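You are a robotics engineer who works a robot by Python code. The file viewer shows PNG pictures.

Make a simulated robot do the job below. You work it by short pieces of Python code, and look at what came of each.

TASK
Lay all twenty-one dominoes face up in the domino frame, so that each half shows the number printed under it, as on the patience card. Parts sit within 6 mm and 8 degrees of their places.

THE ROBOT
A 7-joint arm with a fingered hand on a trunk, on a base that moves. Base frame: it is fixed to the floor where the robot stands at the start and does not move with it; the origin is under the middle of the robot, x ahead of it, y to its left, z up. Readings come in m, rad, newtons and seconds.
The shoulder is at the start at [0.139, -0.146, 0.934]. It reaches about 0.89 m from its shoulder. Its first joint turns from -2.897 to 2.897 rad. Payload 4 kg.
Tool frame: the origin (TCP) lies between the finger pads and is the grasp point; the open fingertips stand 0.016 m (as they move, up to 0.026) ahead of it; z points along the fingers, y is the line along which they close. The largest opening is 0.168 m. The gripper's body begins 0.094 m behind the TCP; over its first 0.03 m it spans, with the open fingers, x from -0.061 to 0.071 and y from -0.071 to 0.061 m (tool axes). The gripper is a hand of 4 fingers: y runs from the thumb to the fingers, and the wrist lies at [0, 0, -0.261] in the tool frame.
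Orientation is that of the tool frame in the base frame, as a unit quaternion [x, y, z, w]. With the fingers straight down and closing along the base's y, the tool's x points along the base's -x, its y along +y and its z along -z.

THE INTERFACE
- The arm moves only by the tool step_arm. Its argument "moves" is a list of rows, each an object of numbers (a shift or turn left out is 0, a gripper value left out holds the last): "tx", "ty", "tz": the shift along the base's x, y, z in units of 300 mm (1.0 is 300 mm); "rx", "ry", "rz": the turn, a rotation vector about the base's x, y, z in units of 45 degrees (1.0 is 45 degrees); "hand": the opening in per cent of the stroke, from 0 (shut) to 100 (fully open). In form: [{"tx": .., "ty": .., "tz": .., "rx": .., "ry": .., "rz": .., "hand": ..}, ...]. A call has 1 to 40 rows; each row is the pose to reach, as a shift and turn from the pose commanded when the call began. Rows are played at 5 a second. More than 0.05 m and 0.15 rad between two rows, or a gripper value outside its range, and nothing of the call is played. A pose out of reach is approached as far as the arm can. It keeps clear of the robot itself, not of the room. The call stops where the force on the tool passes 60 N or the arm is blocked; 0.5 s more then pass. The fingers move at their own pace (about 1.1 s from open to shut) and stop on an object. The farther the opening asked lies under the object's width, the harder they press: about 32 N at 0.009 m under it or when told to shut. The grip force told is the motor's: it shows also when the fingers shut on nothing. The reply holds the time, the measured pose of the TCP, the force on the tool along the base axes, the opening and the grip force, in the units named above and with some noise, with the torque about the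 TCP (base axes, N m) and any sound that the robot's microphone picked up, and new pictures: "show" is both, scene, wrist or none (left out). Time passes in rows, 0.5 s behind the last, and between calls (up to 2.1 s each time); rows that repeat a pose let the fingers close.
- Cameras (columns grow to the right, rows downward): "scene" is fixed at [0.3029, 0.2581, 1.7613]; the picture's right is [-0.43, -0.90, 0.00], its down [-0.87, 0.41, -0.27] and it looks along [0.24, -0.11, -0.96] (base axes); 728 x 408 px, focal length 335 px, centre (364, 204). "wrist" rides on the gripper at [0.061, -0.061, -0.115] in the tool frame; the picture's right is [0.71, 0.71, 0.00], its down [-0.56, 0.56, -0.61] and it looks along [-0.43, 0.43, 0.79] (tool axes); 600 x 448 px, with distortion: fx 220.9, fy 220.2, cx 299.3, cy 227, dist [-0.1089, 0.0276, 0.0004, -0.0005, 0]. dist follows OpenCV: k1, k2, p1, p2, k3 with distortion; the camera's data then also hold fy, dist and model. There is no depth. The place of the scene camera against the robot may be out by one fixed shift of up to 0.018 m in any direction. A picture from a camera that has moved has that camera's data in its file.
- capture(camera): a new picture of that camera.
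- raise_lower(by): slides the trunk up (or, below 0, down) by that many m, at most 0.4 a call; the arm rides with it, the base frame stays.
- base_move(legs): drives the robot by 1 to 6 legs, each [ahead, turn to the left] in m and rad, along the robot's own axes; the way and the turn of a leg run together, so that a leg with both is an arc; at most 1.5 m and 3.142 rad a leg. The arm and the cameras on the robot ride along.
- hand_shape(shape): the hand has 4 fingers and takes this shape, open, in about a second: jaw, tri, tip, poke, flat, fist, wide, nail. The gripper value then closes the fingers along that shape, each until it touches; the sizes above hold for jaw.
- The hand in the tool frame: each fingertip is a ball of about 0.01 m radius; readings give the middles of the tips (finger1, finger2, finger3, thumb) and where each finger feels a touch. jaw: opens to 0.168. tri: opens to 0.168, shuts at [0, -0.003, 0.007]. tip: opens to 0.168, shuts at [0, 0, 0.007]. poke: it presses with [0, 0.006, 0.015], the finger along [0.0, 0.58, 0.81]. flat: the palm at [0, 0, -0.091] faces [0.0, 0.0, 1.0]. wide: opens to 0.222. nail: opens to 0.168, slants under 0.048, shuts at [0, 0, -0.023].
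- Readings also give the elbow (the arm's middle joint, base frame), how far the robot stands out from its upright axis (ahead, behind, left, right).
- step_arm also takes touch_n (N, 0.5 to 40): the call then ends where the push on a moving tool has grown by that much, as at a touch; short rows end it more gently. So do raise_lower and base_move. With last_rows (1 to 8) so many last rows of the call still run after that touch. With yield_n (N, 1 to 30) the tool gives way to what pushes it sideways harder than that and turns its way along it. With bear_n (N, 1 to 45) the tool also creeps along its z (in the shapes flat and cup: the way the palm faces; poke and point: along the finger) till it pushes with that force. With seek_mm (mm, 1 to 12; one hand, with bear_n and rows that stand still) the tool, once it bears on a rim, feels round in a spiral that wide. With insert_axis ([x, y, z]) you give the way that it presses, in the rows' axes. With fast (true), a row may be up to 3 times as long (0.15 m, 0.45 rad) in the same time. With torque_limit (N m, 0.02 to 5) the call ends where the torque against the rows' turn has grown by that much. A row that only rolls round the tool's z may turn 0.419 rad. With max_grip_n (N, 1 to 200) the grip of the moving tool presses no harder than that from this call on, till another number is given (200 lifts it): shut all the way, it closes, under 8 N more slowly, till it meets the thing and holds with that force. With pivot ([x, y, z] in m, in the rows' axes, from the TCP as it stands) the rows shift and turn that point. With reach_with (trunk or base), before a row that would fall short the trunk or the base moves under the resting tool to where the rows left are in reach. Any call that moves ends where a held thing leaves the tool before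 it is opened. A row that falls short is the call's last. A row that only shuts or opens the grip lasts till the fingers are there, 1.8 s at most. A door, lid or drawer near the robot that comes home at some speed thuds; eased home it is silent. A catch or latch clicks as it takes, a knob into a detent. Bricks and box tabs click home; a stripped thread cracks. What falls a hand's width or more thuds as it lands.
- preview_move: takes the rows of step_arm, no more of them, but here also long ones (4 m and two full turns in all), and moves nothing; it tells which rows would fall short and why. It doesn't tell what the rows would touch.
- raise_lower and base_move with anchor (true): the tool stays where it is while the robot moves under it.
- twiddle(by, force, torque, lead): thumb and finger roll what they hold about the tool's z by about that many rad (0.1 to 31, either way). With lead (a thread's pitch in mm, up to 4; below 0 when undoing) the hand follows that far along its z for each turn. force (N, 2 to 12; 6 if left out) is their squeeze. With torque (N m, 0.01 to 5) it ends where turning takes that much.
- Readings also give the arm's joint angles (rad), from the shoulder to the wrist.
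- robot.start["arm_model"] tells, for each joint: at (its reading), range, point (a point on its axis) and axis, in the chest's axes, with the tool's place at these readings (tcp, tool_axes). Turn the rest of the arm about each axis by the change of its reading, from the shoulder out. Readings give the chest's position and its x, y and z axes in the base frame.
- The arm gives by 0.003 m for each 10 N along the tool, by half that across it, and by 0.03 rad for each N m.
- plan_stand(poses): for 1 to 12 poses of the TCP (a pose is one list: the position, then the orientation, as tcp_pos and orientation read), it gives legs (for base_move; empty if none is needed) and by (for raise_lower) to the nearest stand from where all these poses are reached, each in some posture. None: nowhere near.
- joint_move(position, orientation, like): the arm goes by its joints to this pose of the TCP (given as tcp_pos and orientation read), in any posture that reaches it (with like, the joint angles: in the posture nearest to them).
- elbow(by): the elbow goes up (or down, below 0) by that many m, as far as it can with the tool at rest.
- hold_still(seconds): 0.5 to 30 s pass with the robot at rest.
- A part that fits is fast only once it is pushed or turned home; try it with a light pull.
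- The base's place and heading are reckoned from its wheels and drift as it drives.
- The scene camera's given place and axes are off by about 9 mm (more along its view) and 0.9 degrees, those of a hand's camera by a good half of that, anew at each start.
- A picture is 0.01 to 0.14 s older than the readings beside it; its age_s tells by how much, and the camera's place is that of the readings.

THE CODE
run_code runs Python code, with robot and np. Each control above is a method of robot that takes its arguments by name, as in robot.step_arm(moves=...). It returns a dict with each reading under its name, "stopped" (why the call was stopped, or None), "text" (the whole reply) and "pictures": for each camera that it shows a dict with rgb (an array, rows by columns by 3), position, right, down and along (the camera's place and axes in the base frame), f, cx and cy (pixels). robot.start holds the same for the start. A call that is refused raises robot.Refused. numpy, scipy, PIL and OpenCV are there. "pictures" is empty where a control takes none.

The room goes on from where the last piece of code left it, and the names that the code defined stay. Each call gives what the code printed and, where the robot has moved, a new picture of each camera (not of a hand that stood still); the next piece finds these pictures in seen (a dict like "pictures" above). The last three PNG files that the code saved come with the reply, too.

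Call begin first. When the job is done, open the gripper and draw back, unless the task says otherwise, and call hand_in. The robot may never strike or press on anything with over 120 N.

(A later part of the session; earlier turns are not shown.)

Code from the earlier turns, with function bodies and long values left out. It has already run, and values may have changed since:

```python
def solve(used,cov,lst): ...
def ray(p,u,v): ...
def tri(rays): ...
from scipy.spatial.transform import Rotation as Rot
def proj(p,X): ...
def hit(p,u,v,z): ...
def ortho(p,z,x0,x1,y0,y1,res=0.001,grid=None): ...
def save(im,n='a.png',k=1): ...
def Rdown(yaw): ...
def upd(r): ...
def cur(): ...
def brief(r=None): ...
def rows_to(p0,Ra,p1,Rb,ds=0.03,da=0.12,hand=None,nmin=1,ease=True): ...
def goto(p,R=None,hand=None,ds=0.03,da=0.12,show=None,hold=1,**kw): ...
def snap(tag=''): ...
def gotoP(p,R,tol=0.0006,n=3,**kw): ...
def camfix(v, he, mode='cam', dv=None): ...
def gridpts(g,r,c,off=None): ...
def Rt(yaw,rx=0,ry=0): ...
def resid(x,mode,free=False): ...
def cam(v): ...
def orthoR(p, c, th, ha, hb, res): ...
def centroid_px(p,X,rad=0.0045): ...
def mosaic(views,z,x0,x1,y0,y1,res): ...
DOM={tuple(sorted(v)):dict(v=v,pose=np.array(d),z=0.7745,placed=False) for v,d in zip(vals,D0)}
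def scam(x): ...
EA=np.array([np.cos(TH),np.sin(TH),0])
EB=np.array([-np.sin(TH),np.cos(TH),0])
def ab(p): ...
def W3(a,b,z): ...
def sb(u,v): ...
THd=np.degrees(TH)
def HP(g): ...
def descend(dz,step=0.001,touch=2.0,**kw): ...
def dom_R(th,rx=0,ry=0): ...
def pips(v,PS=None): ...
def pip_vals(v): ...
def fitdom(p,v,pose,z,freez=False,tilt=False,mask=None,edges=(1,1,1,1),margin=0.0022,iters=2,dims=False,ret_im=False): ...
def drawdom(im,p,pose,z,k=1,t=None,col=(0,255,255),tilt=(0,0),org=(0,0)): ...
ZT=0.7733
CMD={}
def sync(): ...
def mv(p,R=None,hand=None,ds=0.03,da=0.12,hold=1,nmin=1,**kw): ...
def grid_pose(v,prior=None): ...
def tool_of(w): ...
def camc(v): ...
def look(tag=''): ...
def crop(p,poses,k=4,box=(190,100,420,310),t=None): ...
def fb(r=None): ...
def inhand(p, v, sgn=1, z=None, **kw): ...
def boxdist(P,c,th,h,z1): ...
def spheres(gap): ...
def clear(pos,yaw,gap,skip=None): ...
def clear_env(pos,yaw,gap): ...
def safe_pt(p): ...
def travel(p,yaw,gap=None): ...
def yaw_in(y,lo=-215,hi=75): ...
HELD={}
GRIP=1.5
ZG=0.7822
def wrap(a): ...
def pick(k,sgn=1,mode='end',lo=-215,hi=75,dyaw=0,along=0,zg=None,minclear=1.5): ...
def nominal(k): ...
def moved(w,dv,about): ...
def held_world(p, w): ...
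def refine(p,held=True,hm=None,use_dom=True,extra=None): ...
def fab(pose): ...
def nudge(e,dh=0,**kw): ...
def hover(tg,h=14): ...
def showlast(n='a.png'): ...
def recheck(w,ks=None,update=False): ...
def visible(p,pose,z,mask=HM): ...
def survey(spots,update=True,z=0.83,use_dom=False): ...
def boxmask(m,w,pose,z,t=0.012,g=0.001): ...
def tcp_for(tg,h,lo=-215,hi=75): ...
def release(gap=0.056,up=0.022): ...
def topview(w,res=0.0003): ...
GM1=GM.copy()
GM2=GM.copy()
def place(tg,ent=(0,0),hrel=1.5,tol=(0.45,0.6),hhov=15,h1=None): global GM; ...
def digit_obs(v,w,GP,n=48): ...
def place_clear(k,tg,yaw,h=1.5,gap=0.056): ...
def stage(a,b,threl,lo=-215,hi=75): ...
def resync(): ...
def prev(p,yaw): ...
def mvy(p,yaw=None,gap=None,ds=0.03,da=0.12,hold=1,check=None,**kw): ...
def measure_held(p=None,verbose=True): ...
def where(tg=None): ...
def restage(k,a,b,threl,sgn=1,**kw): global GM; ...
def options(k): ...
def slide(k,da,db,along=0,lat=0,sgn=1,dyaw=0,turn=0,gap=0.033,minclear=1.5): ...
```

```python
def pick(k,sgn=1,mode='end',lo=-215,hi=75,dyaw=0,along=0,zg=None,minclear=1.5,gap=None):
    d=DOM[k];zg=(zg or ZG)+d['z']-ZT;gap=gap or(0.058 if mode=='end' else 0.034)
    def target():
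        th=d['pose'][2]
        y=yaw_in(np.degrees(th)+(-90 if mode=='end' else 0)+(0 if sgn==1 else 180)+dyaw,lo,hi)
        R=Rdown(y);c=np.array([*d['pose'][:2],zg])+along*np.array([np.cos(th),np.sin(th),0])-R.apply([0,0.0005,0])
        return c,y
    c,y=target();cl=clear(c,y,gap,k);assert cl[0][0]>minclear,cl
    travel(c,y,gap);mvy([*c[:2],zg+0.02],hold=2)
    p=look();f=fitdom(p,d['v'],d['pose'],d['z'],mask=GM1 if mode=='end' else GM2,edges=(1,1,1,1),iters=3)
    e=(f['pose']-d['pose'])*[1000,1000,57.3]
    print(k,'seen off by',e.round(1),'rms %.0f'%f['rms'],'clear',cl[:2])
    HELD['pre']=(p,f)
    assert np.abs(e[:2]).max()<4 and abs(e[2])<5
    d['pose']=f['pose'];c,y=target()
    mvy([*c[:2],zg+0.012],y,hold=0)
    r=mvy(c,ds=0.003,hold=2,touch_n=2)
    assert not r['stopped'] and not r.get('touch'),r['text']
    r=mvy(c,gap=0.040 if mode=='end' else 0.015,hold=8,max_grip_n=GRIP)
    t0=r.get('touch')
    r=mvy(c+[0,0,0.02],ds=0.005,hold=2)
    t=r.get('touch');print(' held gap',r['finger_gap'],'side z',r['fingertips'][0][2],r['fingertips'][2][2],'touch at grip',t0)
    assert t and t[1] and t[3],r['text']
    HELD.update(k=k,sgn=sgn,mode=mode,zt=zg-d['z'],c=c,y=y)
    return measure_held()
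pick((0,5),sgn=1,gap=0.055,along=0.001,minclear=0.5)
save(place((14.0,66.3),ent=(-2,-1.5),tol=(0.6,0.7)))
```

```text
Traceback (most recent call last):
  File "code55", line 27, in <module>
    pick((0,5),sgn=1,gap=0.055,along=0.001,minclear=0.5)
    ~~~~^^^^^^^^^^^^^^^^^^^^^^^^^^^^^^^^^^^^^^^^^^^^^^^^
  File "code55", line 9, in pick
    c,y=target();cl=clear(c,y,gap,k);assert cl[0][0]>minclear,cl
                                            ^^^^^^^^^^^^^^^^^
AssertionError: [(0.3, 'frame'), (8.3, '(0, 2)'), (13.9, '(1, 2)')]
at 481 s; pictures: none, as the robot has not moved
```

```python
pick((0,5),sgn=1,gap=0.055,along=0.001,minclear=0.0)
save(place((14.0,66.3),ent=(-2,-1.5),tol=(0.6,0.7)))
```

```text
(0, 5) seen off by [0.4 0.4 0.7] rms 10 clear [(0.3, 'frame'), (8.3, '(0, 2)')]
 held gap 0.0486 side z -0.0104 -0.0099 touch at grip [None, [-0.0001, 0.0238, 0.0073], None, [0.0003, -0.0258, 0.0079]]
 in hand [-1.34  0.83  8.9 ] ang 89.0 rms 10 | free dz 1.7 tilt [ 1.8 -1.8]
  at [ 11.9  64.6 -89.8] h 15.4 marks (10, 2) slip [-0.1 -0.1] 0.7 F [0.2, 0.22, -0.18] touch z [None, 6, None, 8]
  at [ 12.   65.1 -90.2] h 0.8 marks (10, 1) slip [-0.1 -0. ] 0.8 F [0.26, -0.06, -0.52] touch z [None, 6, None, 8]
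  at [ 14.1  66.6 -90.2] h 1.3 marks (10, 1) slip [-0.2  0.3] 1.1 F [0.03, -0.36, -0.5] touch z [None, 7, None, 8]
 laid (0, 5) [ 15.1  67.3 -90.2] shift at release [ 0.9  0.7 -0. ] off nominal [2.  1.7] -0.2 deg rms 9
at 504 s; pictures: scene, wrist, a.png
```

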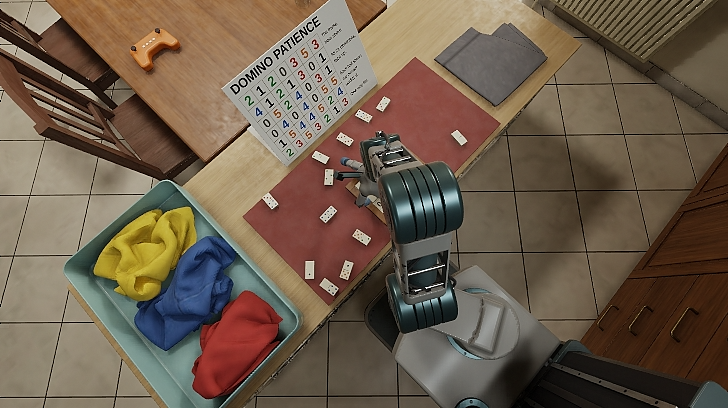

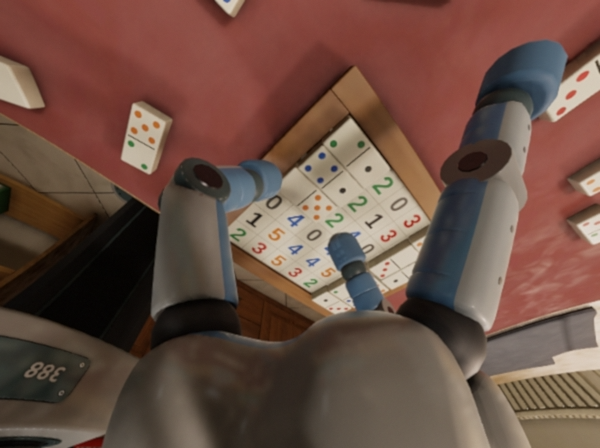

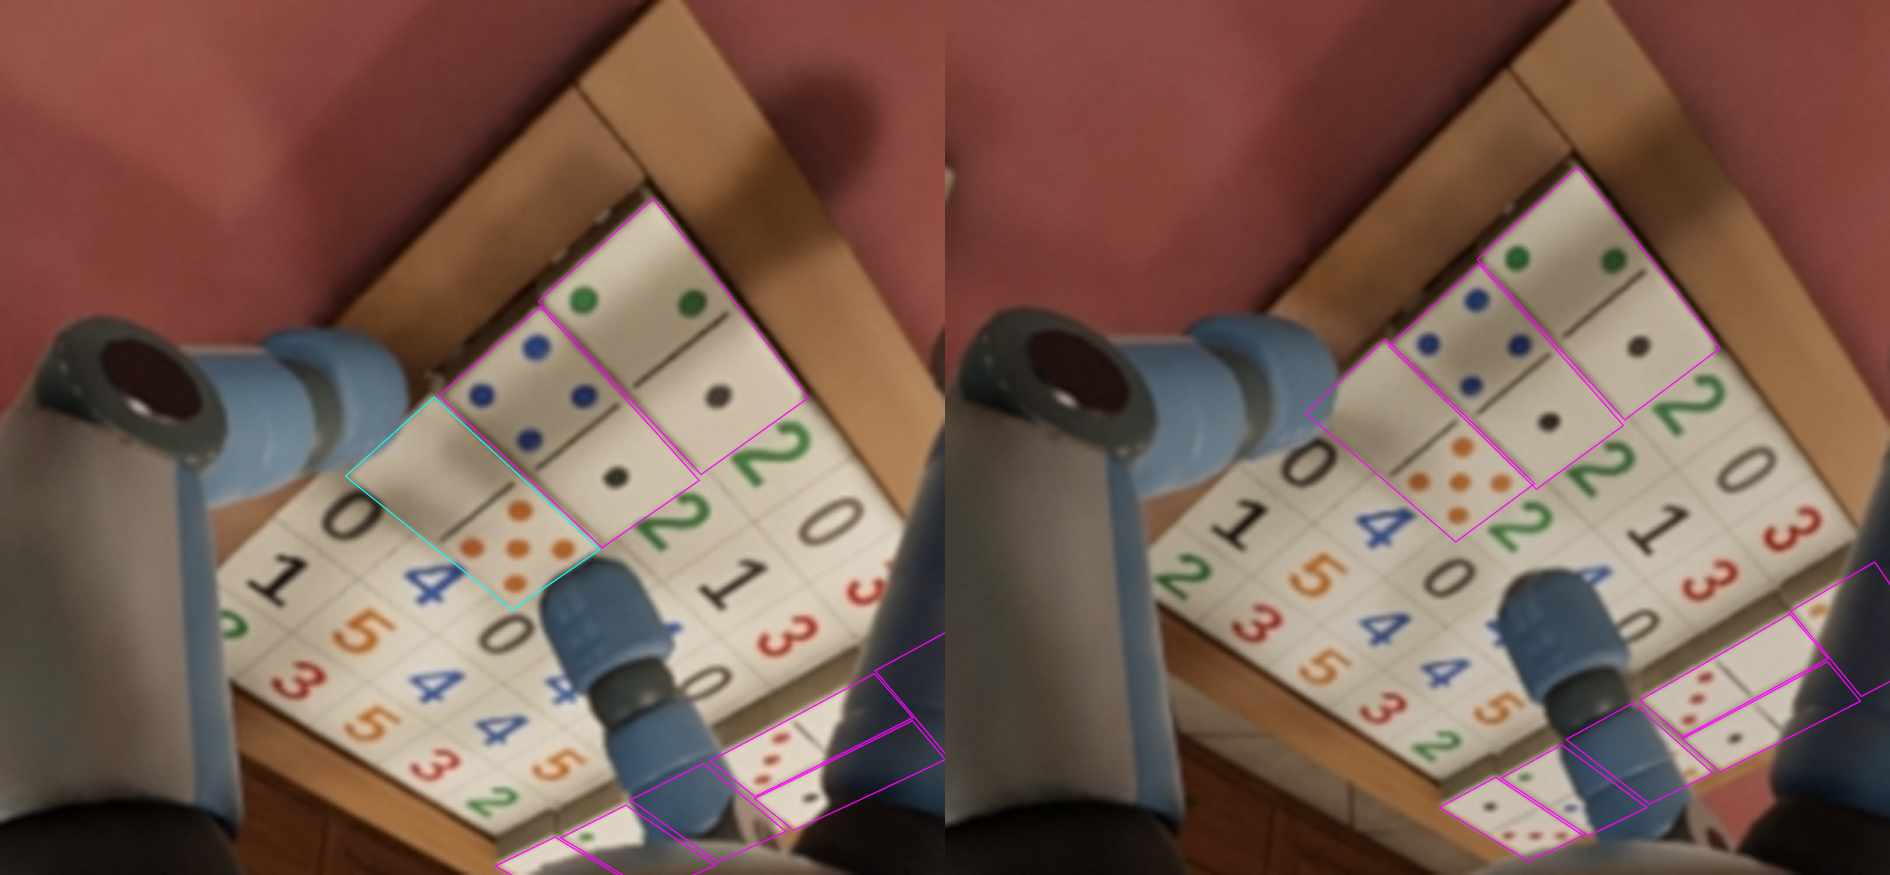

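```python
save(restage((2,3),0.075,-0.255,0),'b.png')
pick((2,3),sgn=1)
save(place((-65.8,66.2),ent=(1.5,-1.5),tol=(0.6,0.7)))
```

```text
(2, 3) seen off by [ 1.2  0.1 -0.1] rms 20 clear [(25.7, 'card'), (28.1, '(4, 5)')]
 held gap 0.0237 side z -0.0087 -0.0089 touch at grip [None, [-0.0001, 0.0147, 0.0083], None, [-0.0003, -0.0101, 0.0076]]
 in hand [0.25 3.24 8.9 ] ang -0.3 rms 23 | free dz 0.7 tilt [-2.6 -0.9]
 staged (2, 3) [  76.  -255.9   -0.2] touch False clear (5.7, '(0, 0)')
(2, 3) seen off by [ 0.4 -0.9 -0. ] rms 9 clear [(16.2, 'frame'), (30.2, 'cloth')]
 held gap 0.0465 side z -0.0111 -0.0108 touch at grip [None, [0.0003, 0.0255, 0.0091], None, [-0.0005, -0.0249, 0.0087]]
 in hand [0.81 0.38 8.9 ] ang 90.4 rms 13 | free dz -0.6 tilt [-0.2 -1.4]
  at [-64.4  65.2  89.7] h 15.3 marks (3, 6) slip [-0.2 -0. ] 0.1 F [-0.08, -0.09, -0.46] touch z [None, 10, None, 9]
  at [-63.7  64.6  90.1] h 1.9 marks (2, 6) slip [-0.1 -0. ] 0.1 F [-0.05, -0.27, -0.55] touch z [None, 10, None, 9]
  at [-65.7  66.   90. ] h 1.5 marks (2, 6) slip [-0. -0.] 0.1 F [0.41, -0.31, -0.47] touch z [None, 10, None, 9]
 laid (2, 3) [-65.4  66.4  89.7] shift at release [ 0.3  0.3 -0.3] off nominal [0.2 0.8] -0.3 deg rms 11
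at 550 s; pictures: scene, wrist, b.png, a.png
```

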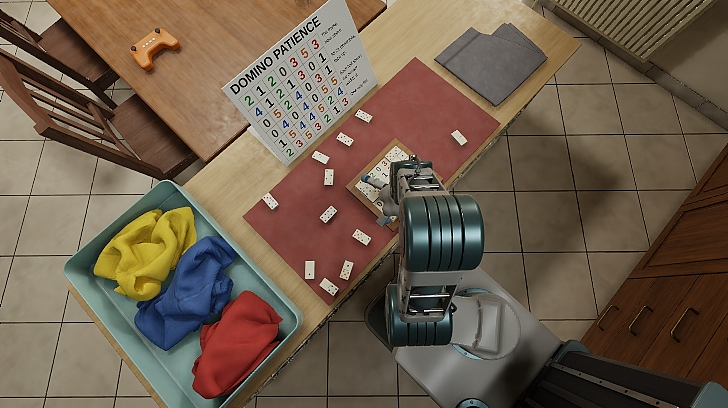

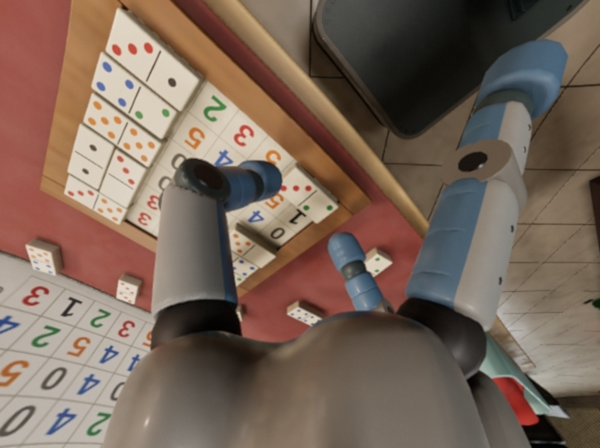

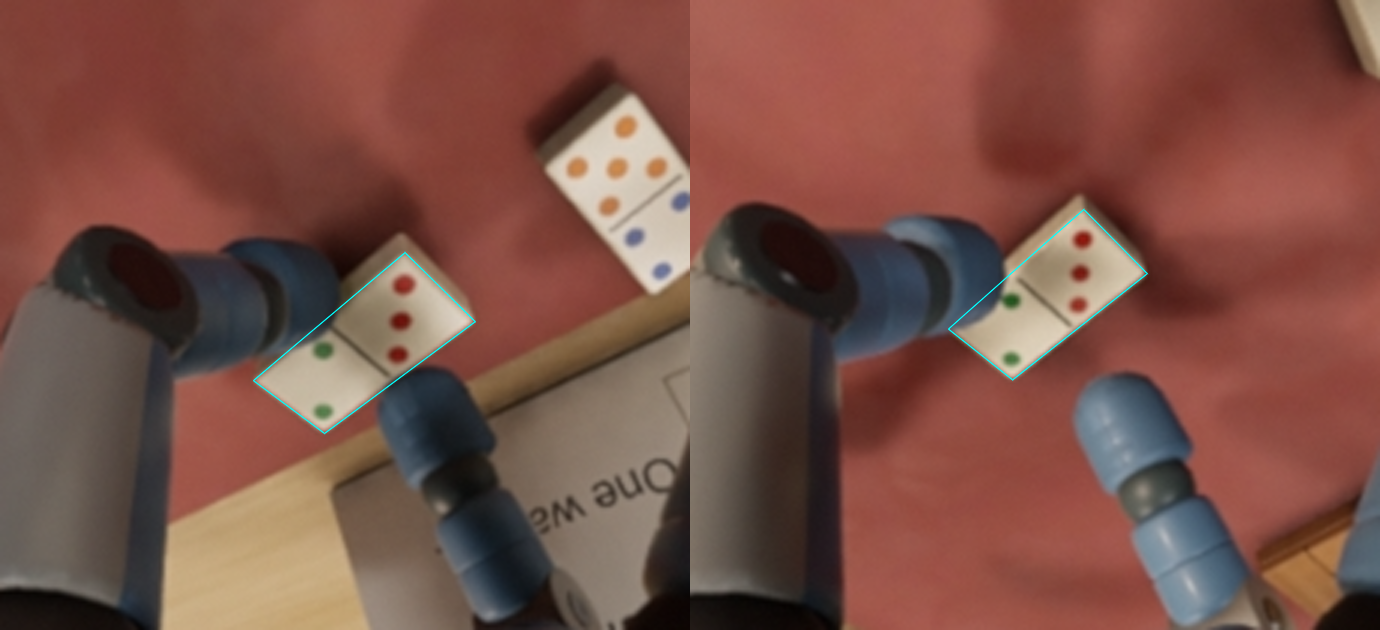

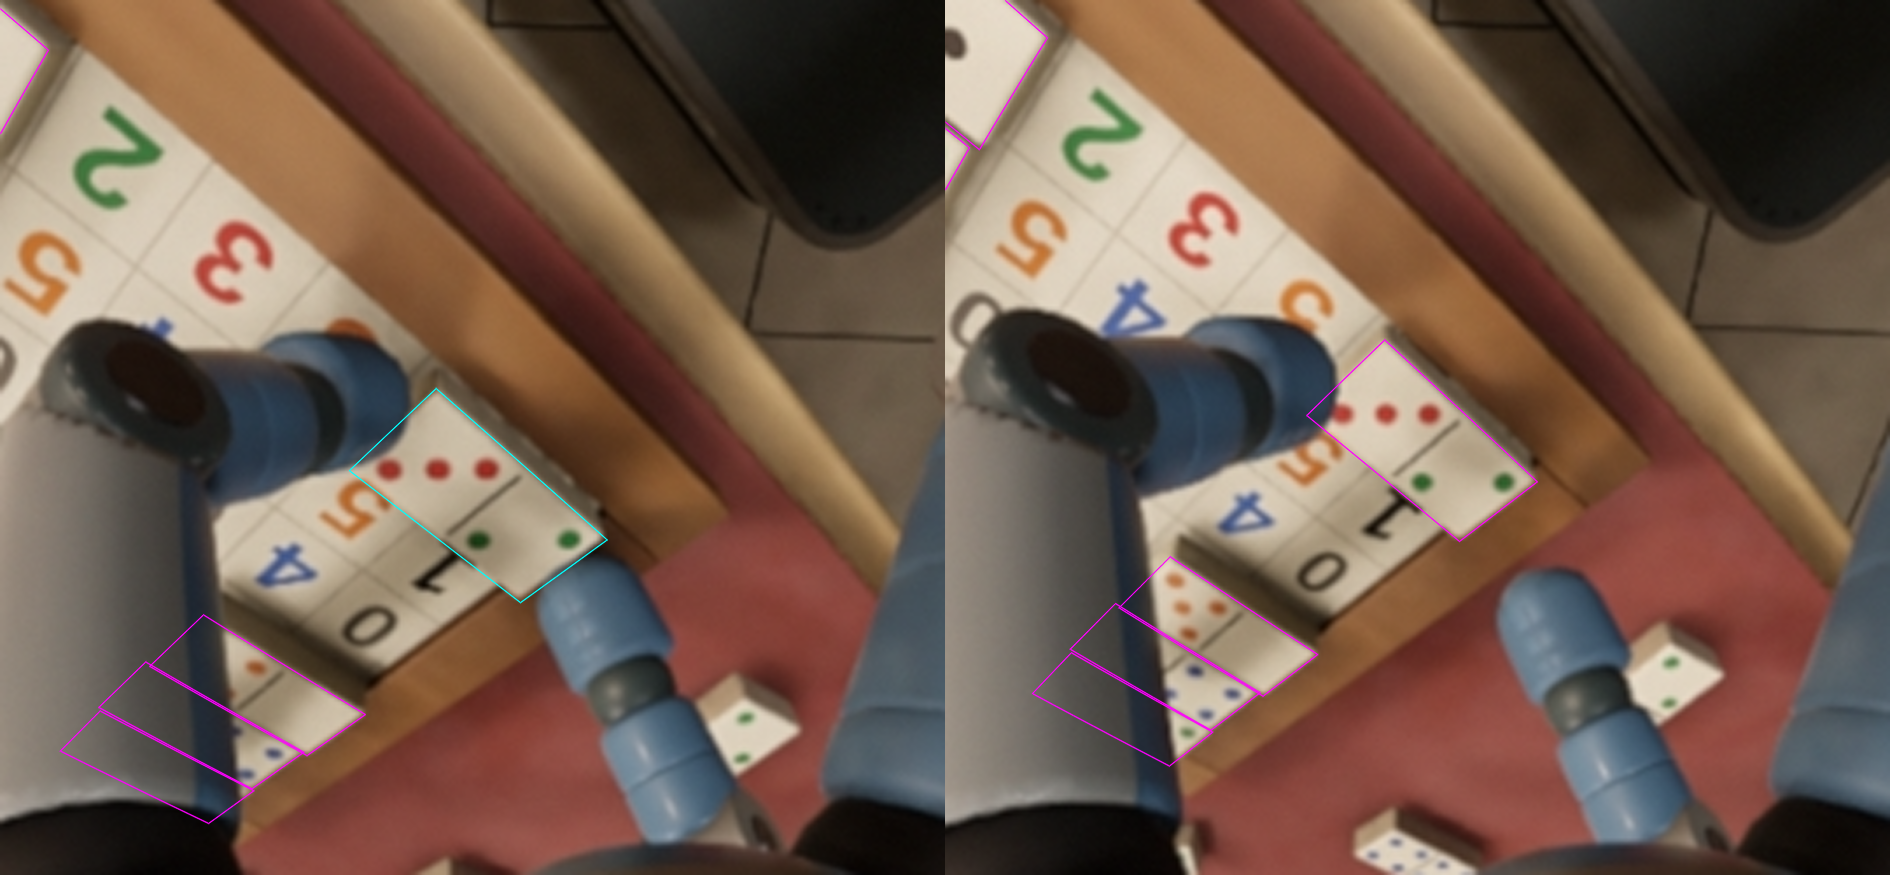

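```python
pick((1,5),sgn=1)
save(place((-40.0,66.2),ent=(2,-1.5),tol=(0.6,0.7)))
for k in[(0,4),(0,1),(2,5)]: options(k)
```

```text
(1, 5) seen off by [-0.3 -0.9  0.3] rms 7 clear [(2.9, '(0, 4)'), (8.5, '(0, 1)')]
 held gap 0.0484 side z -0.0105 -0.0083 touch at grip [None, [-0.0002, 0.0252, 0.0078], None, [-0.0001, -0.0243, 0.0079]]
 in hand [0.13 0.38 8.9 ] ang 89.4 rms 9 | free dz 0.4 tilt [ 1.8 -2. ]
  at [-38.   64.9  90.1] h 15.6 marks (6, 6) slip [-0.  0.] 0.3 F [-0.04, 0.12, -0.32] touch z [None, 8, None, 8]
  at [-37.6  63.9  90. ] h 1.1 marks (5, 5) slip [-0.1 -0. ] 0.1 F [0.08, -0.15, -0.42] touch z [None, 8, None, 7]
  at [-39.7  66.5  90. ] h 1.7 marks (4, 4) slip [-0.1  0. ] 0.1 F [-0.14, -0.13, 0.05] touch z [None, 8, None, 9]
 laid (1, 5) [-39.8  66.6  90.4] shift at release [-0.1  0.1  0.4] off nominal [-0.5  1. ] 0.4 deg rms 10
(0, 4) [-75. 351.   9.] end [(-14.0, 'tray'), (0.8, '(0, 1)')]  | side [(19.2, '(0, 1)'), (24.3, 'tray')]
(0, 1) [ -2. 356. -43.] end [(-22.8, 'tray'), (16.0, '(0, 4)')]  | side [(-6.6, 'tray'), (16.0, '(0, 4)')]
(2, 5) [-44. 187.   9.] end [(-5.8, '(1, 5)'), (3.0, 'frame')]  | side [(4.9, '(4, 4)'), (27.1, 'frame')]
at 579 s; pictures: scene, wrist, a.png
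```

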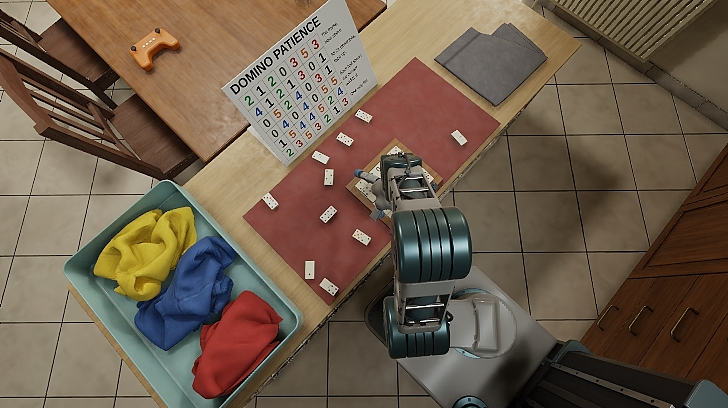

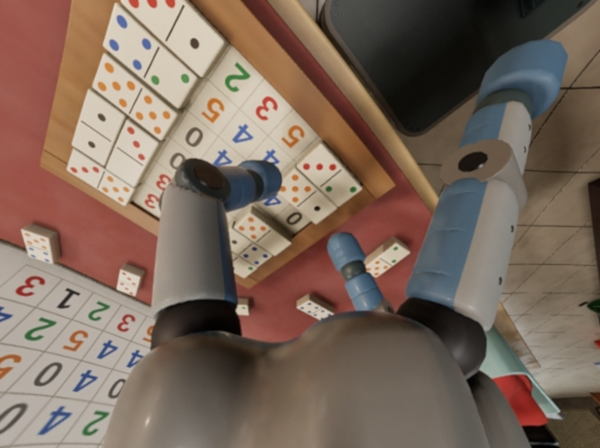

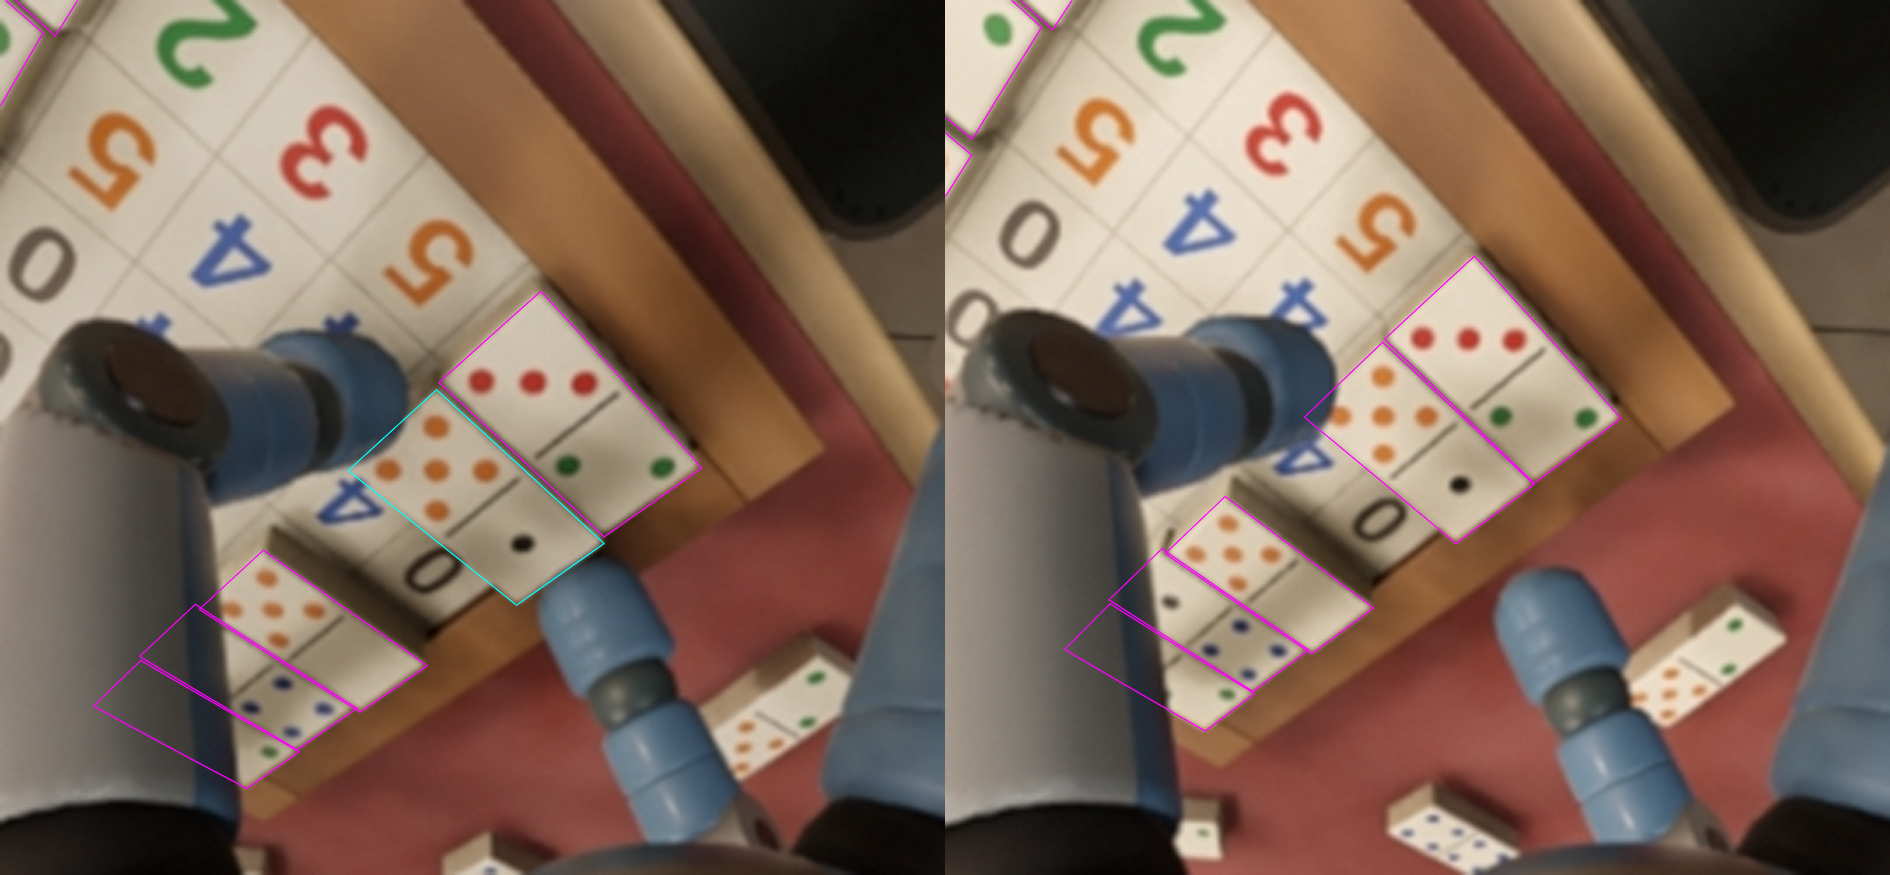

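```python
save(restage((0,4),0.125,0.275,0),'b.png')
ws=survey([(0.02,0.0,-24),(-0.02,0.0,-204),(0.0,0.03,-114),(0,-0.03,60)],z=0.85)
save(np.hstack([topview(w,0.0004) for w in ws[:3]]))
```

```text
(0, 4) seen off by [-1.1  1.2 -0.9] rms 8 clear [(18.9, '(0, 1)'), (24.8, 'tray')]
 held gap 0.0228 side z -0.0077 -0.0092 touch at grip [None, [0.0001, 0.0112, 0.0079], None, [-0.0001, -0.014, 0.0076]]
 in hand [ 0.35 -1.24  8.9 ] ang 0.0 rms 13 | free dz -0.9 tilt [-1.4 -0.7]
 staged (0, 4) [125.3 274.1   0. ] touch False clear (7.7, '(3, 4)')
marks [(19, 0), (16, 0), (18, 0), (17, 0)]
(2, 3) [-65.3  66.2  89.5] was [-65.4  66.4  89.7] n=4 spread [0.2 0.2] off [0.3 0.6] -0.5 deg top 12.1
(3, 5) [ 65.4 -64.8 -90.2] was [ 65.5 -65.1 -90.2] n=3 spread [0.4 0.2] off [-0.1  0.7] -0.2 deg top 12.3
(0, 3) [ 27.6 -53.3   0.4] was [ 27.5 -53.5   0.2] n=4 spread [0.2 0.2] off [ 1.4 -0.8] 0.4 deg top 12.1
(5, 5) [-12.4 -65.3 -90.7] was [-12.4 -65.5 -90.7] n=3 spread [0.1 0.1] off [0.7 0.3] -0.7 deg top 12.1
(0, 5) [ 15.2  67.2 -89.8] was [ 15.1  67.3 -90.2] n=3 spread [0.2 0.5] off [2.1 1.6] 0.2 deg top 11.9
(2, 4) [-39.8 -66.6  90.2] was [-39.6 -66.7  90.1] n=3 spread [0.  0.1] off [-0.4 -1.1] 0.2 deg top 12.1
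(1, 2) [65.4 66.7 90.1] was [65.2 66.6 90.5] n=3 spread [0.1 0.1] off [-0.1  1.1] 0.1 deg top 12.0
(1, 3) [-65.9 -65.  -90. ] was [-65.8 -65.  -90.2] n=4 spread [0.2 0.2] off [-0.3  0.6] 0.0 deg top 12.1
(1, 4) [ 40.4  65.6 -90.1] was [ 39.4  65.6 -90.3] n=3 spread [0.  0.3] off [1.1 0.1] -0.1 deg top 12.0
(1, 5) [-39.9  66.5  90.3] was [-39.8  66.6  90.4] n=4 spread [0.2 0.2] off [-0.5  0.9] 0.3 deg top 12.1
(1, 1) [ 26.6 -79.2   0.6] was [ 26.9 -79.4  -0.2] n=3 spread [0.2 0.2] off [ 0.4 -0.5] 0.6 deg top 12.1
at 627 s; pictures: scene, wrist, b.png, a.png
```

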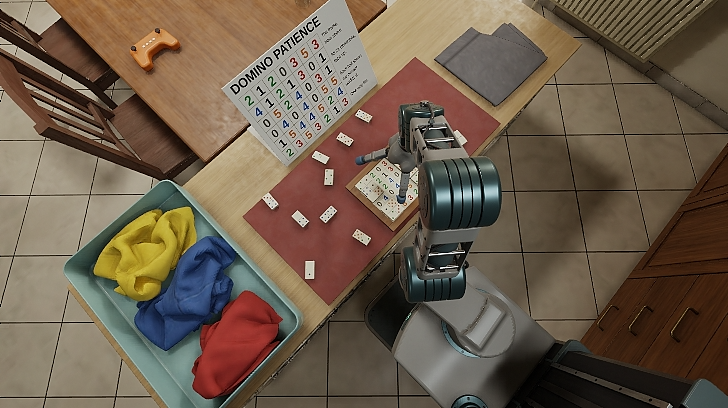

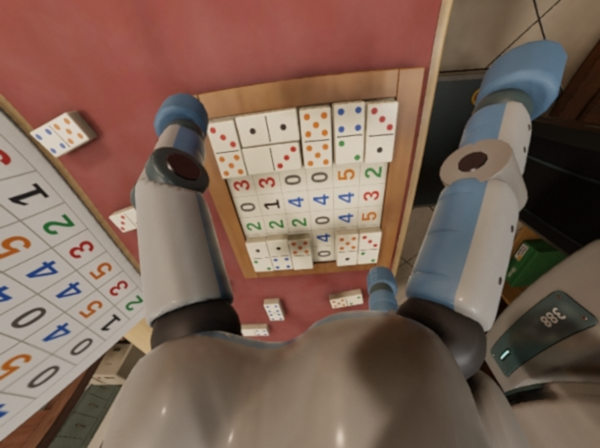

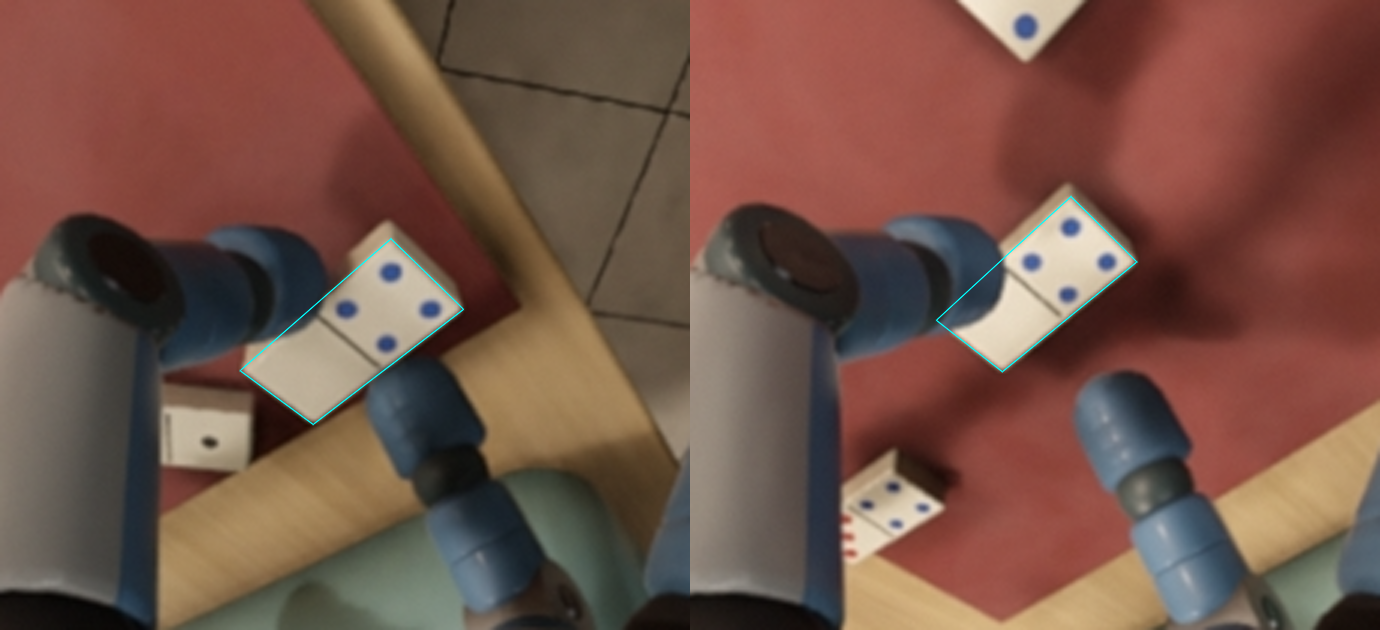

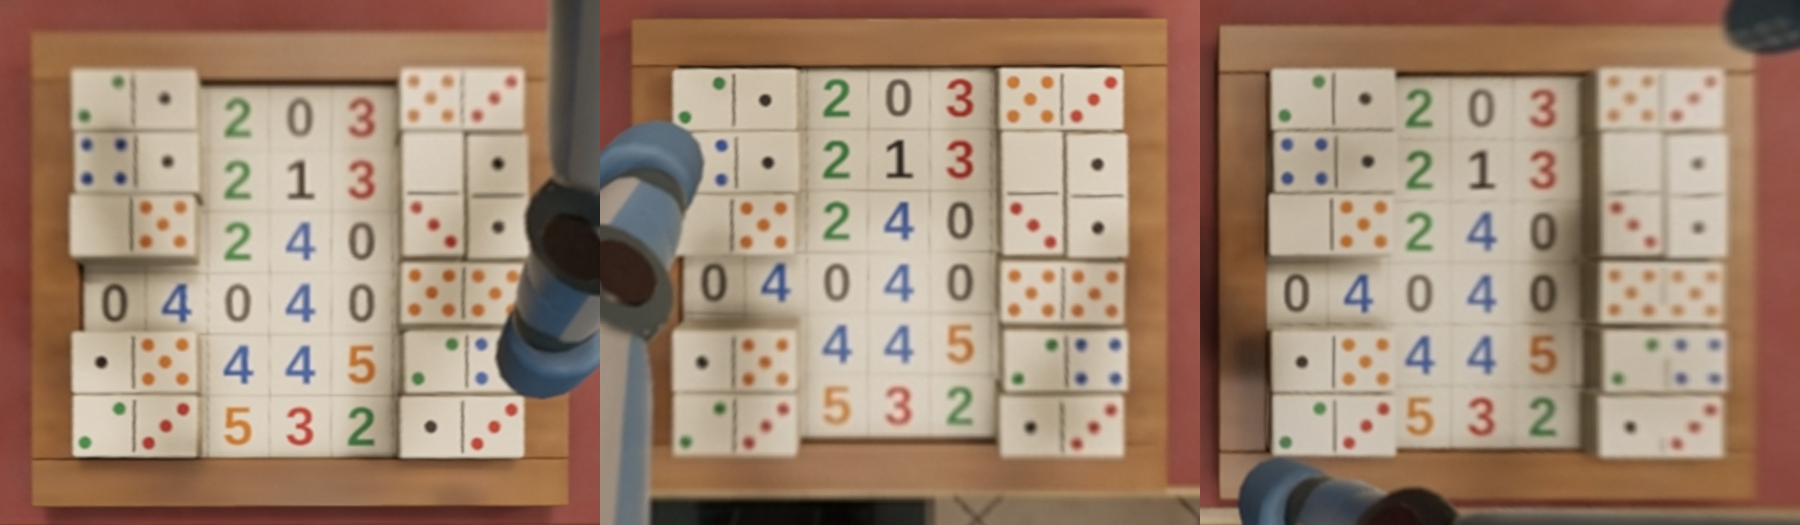

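```python
mvy(CMD['p'],gap=0.058,hold=3)
pick((0,4),sgn=1)
save(place((-12.4,66.2),ent=(0,-1.5),tol=(0.7,0.7)))
for k,d in DOM.items():
    if not d['placed']: options(k)
```

```text
(0, 4) seen off by [ 0.4 -0.2  0.2] rms 12 clear [(14.8, '(2, 2)'), (26.1, '(3, 4)')]
 held gap 0.0479 side z -0.0081 -0.0089 touch at grip [None, [-0.0007, 0.0247, 0.0078], None, [-0.0007, -0.0253, 0.0081]]
 in hand [-0.01  0.9   8.9 ] ang 90.3 rms 13 | free dz -1.4 tilt [ 1.8 -2.2]
  at [-12.3  64.3  89.8] h 15.2 marks (8, 6) slip [-0.2  0. ] -0.3 F [0.12, -0.01, -0.42] touch z [None, 8, None, 8]
  at [-11.9  64.5  89.8] h 1.8 marks (7, 7) slip [0.1 0. ] 0.2 F [0.09, 0.11, -0.21] touch z [None, 8, None, 8]
  at [-12.4  66.9  90.3] h 1.5 marks (7, 7) slip [0.1 0. ] 0.2 F [-0.13, -0.34, -0.2] touch z [None, 8, None, 8]
 laid (0, 4) [-12.4  67.1  90. ] shift at release [ 0.   0.2 -0.3] off nominal [0.7 1.6] 0.0 deg rms 14
(4, 5) [ 224. -100.   13.] end [(5.4, '(3, 3)'), (7.2, 'card')]  | side [(-14.0, 'card'), (11.6, 'frame')]
(0, 0) [ -46. -253.   -9.] end [(15.2, 'frame'), (28.9, '(2, 4)')]  | side [(80.0, 'frame'), (96.3, '(2, 4)')]
(3, 3) [210.  -0.  11.] end [(5.5, '(2, 2)'), (5.5, '(4, 5)')]  | side [(-14.0, 'card'), (3.0, 'frame')]
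(0, 2) [222.  96.  16.] end [(9.4, 'card'), (10.7, '(2, 2)')]  | side [(-14.0, 'card'), (6.3, 'frame')]
(3, 4) [229. 299.  -7.] end [(11.6, 'tray'), (53.8, 'card')]  | side [(73.3, '(4, 4)'), (75.8, 'tray')]
(2, 2) [157. 124. -49.] end [(-6.0, '(1, 2)'), (3.0, 'frame')]  | side [(4.9, '(4, 4)'), (13.5, '(3, 3)')]
(4, 4) [ 75. 207. -88.] end [(5.1, '(2, 5)'), (35.9, 'frame')]  | side [(-5.9, '(1, 2)'), (3.0, 'frame')]
(2, 5) [-44. 187.   9.] end [(-5.8, '(0, 4)'), (-5.8, '(1, 5)')]  | side [(4.9, '(4, 4)'), (27.1, 'frame')]
(0, 1) [ -2. 356. -43.] end [(-22.8, 'tray'), (62.5, '(2, 5)')]  | side [(-6.6, 'tray'), (33.7, '(4, 4)')]
at 654 s; pictures: scene, wrist, a.png
```

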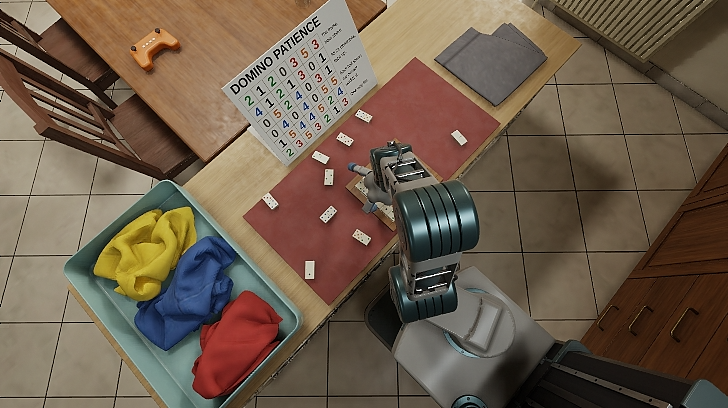

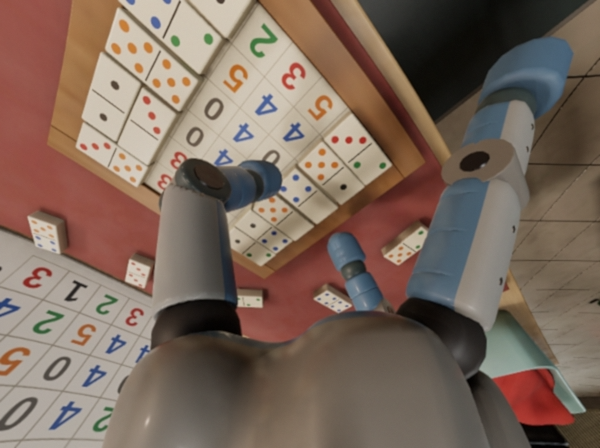

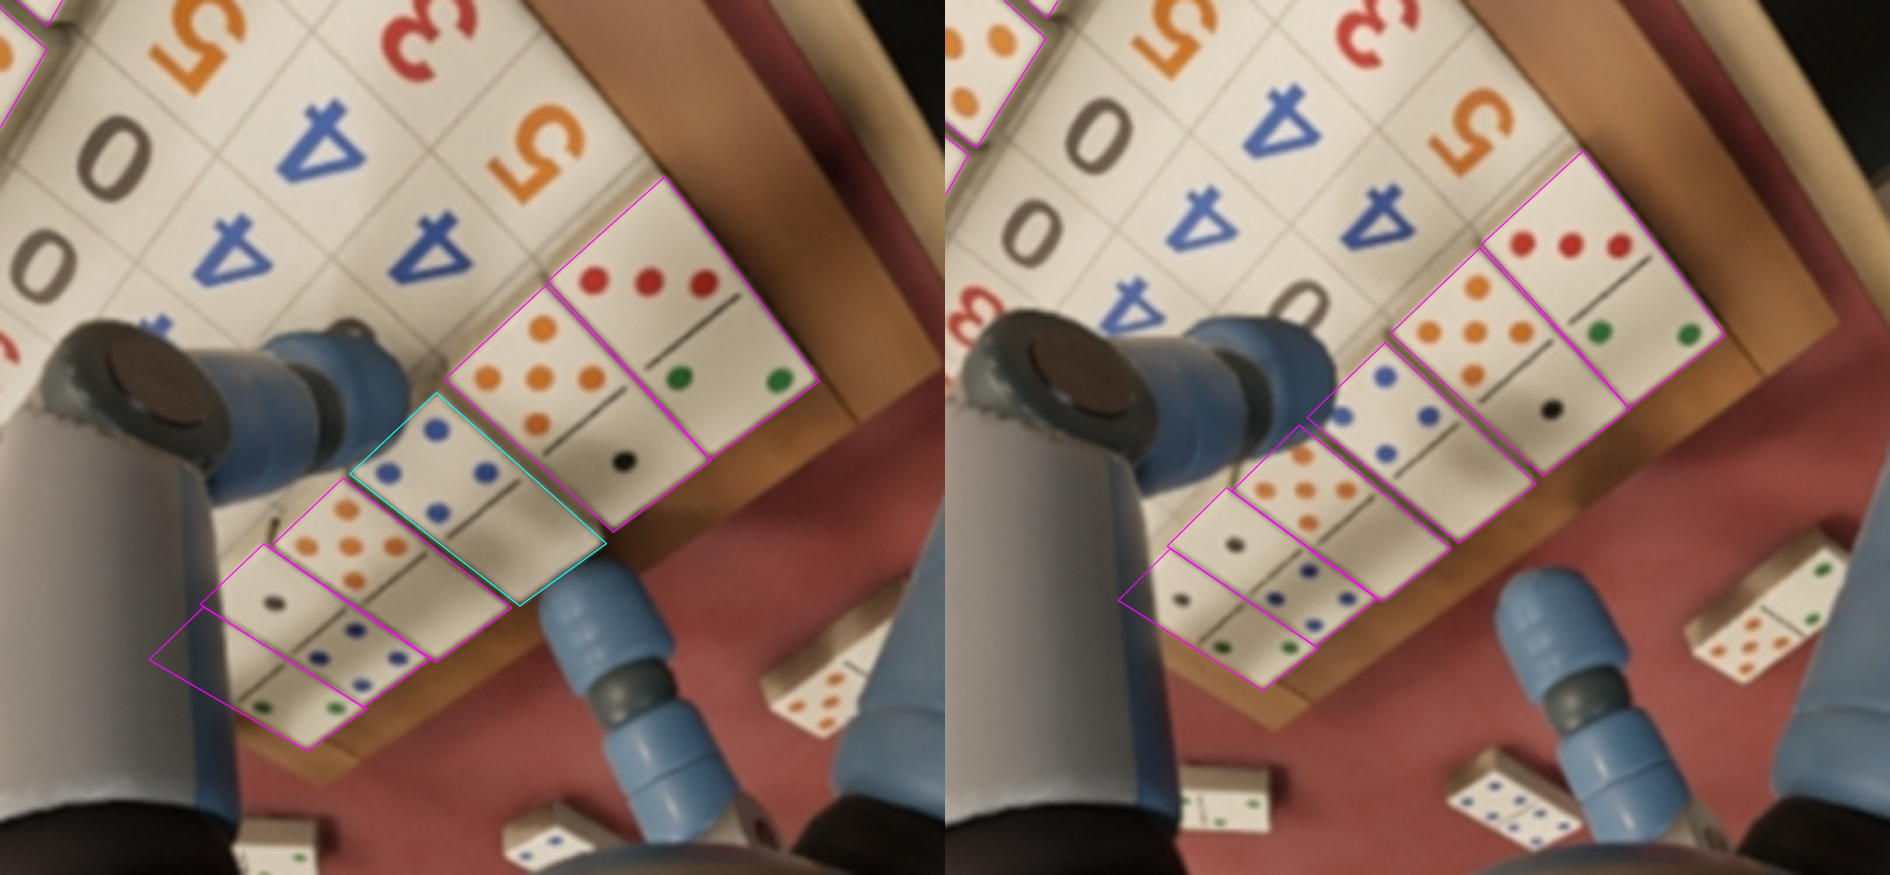

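```python
save(restage((2,2),0.125,0.275,0),'b.png')
pick((2,2),sgn=1)
print(place_clear((2,2),(53,27.6),THd-90))
save(place((53.0,27.7),ent=(-1.2,-2),tol=(0.6,0.7)))
```

```text
(2, 2) seen off by [0.2 0.7 0.9] rms 10 clear [(4.9, '(4, 4)'), (13.3, '(3, 3)')]
 held gap 0.0211 side z -0.0082 -0.0099 touch at grip [None, [0.0, 0.0154, 0.0081], None, [0.0003, -0.01, 0.0078]]
 in hand [0.01 2.72 8.9 ] ang -1.2 rms 13 | free dz -1.3 tilt [-3.1 -0.4]
 staged (2, 2) [125.2 274.4   0.5] touch False clear (8.4, '(3, 4)')
(2, 2) seen off by [-0.4 -1.5 -0. ] rms 13 clear [(25.9, '(3, 4)'), (31.2, '(4, 4)')]
 held gap 0.048 side z -0.0097 -0.009 touch at grip [None, [-0.0001, 0.0247, 0.0069], None, [0.0, -0.0255, 0.0073]]
 in hand [0.28 0.86 8.9 ] ang 89.6 rms 11 | free dz -1.7 tilt [ 1.  -4.2]
[(5.3, '(0, 5)'), (6.4, '(1, 1)'), (6.4, '(3, 5)')]
  at [51.3 25.8 -0.2] h 15.6 marks (7, 6) slip [-0. -0.] 0.5 F [0.07, -0.17, 0.14] touch z [None, 7, None, 7]
  at [51.5 26.   0.2] h 1.8 marks (5, 5) slip [-0.  0.] 0.3 F [-0.27, -0.25, 0.07] touch z [None, 8, None, 7]
  at [53.2 27.5 -0.3] h 1.4 marks (5, 6) slip [-0.  0.] 0.2 F [-0.39, -0.17, -0.29] touch z [None, 7, None, 8]
 laid (2, 2) [52.8 27.8  0.3] shift at release [-0.4  0.2  0.6] off nominal [0.4 1.5] 0.3 deg rms 13
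at 700 s; pictures: scene, wrist, b.png, a.png
```

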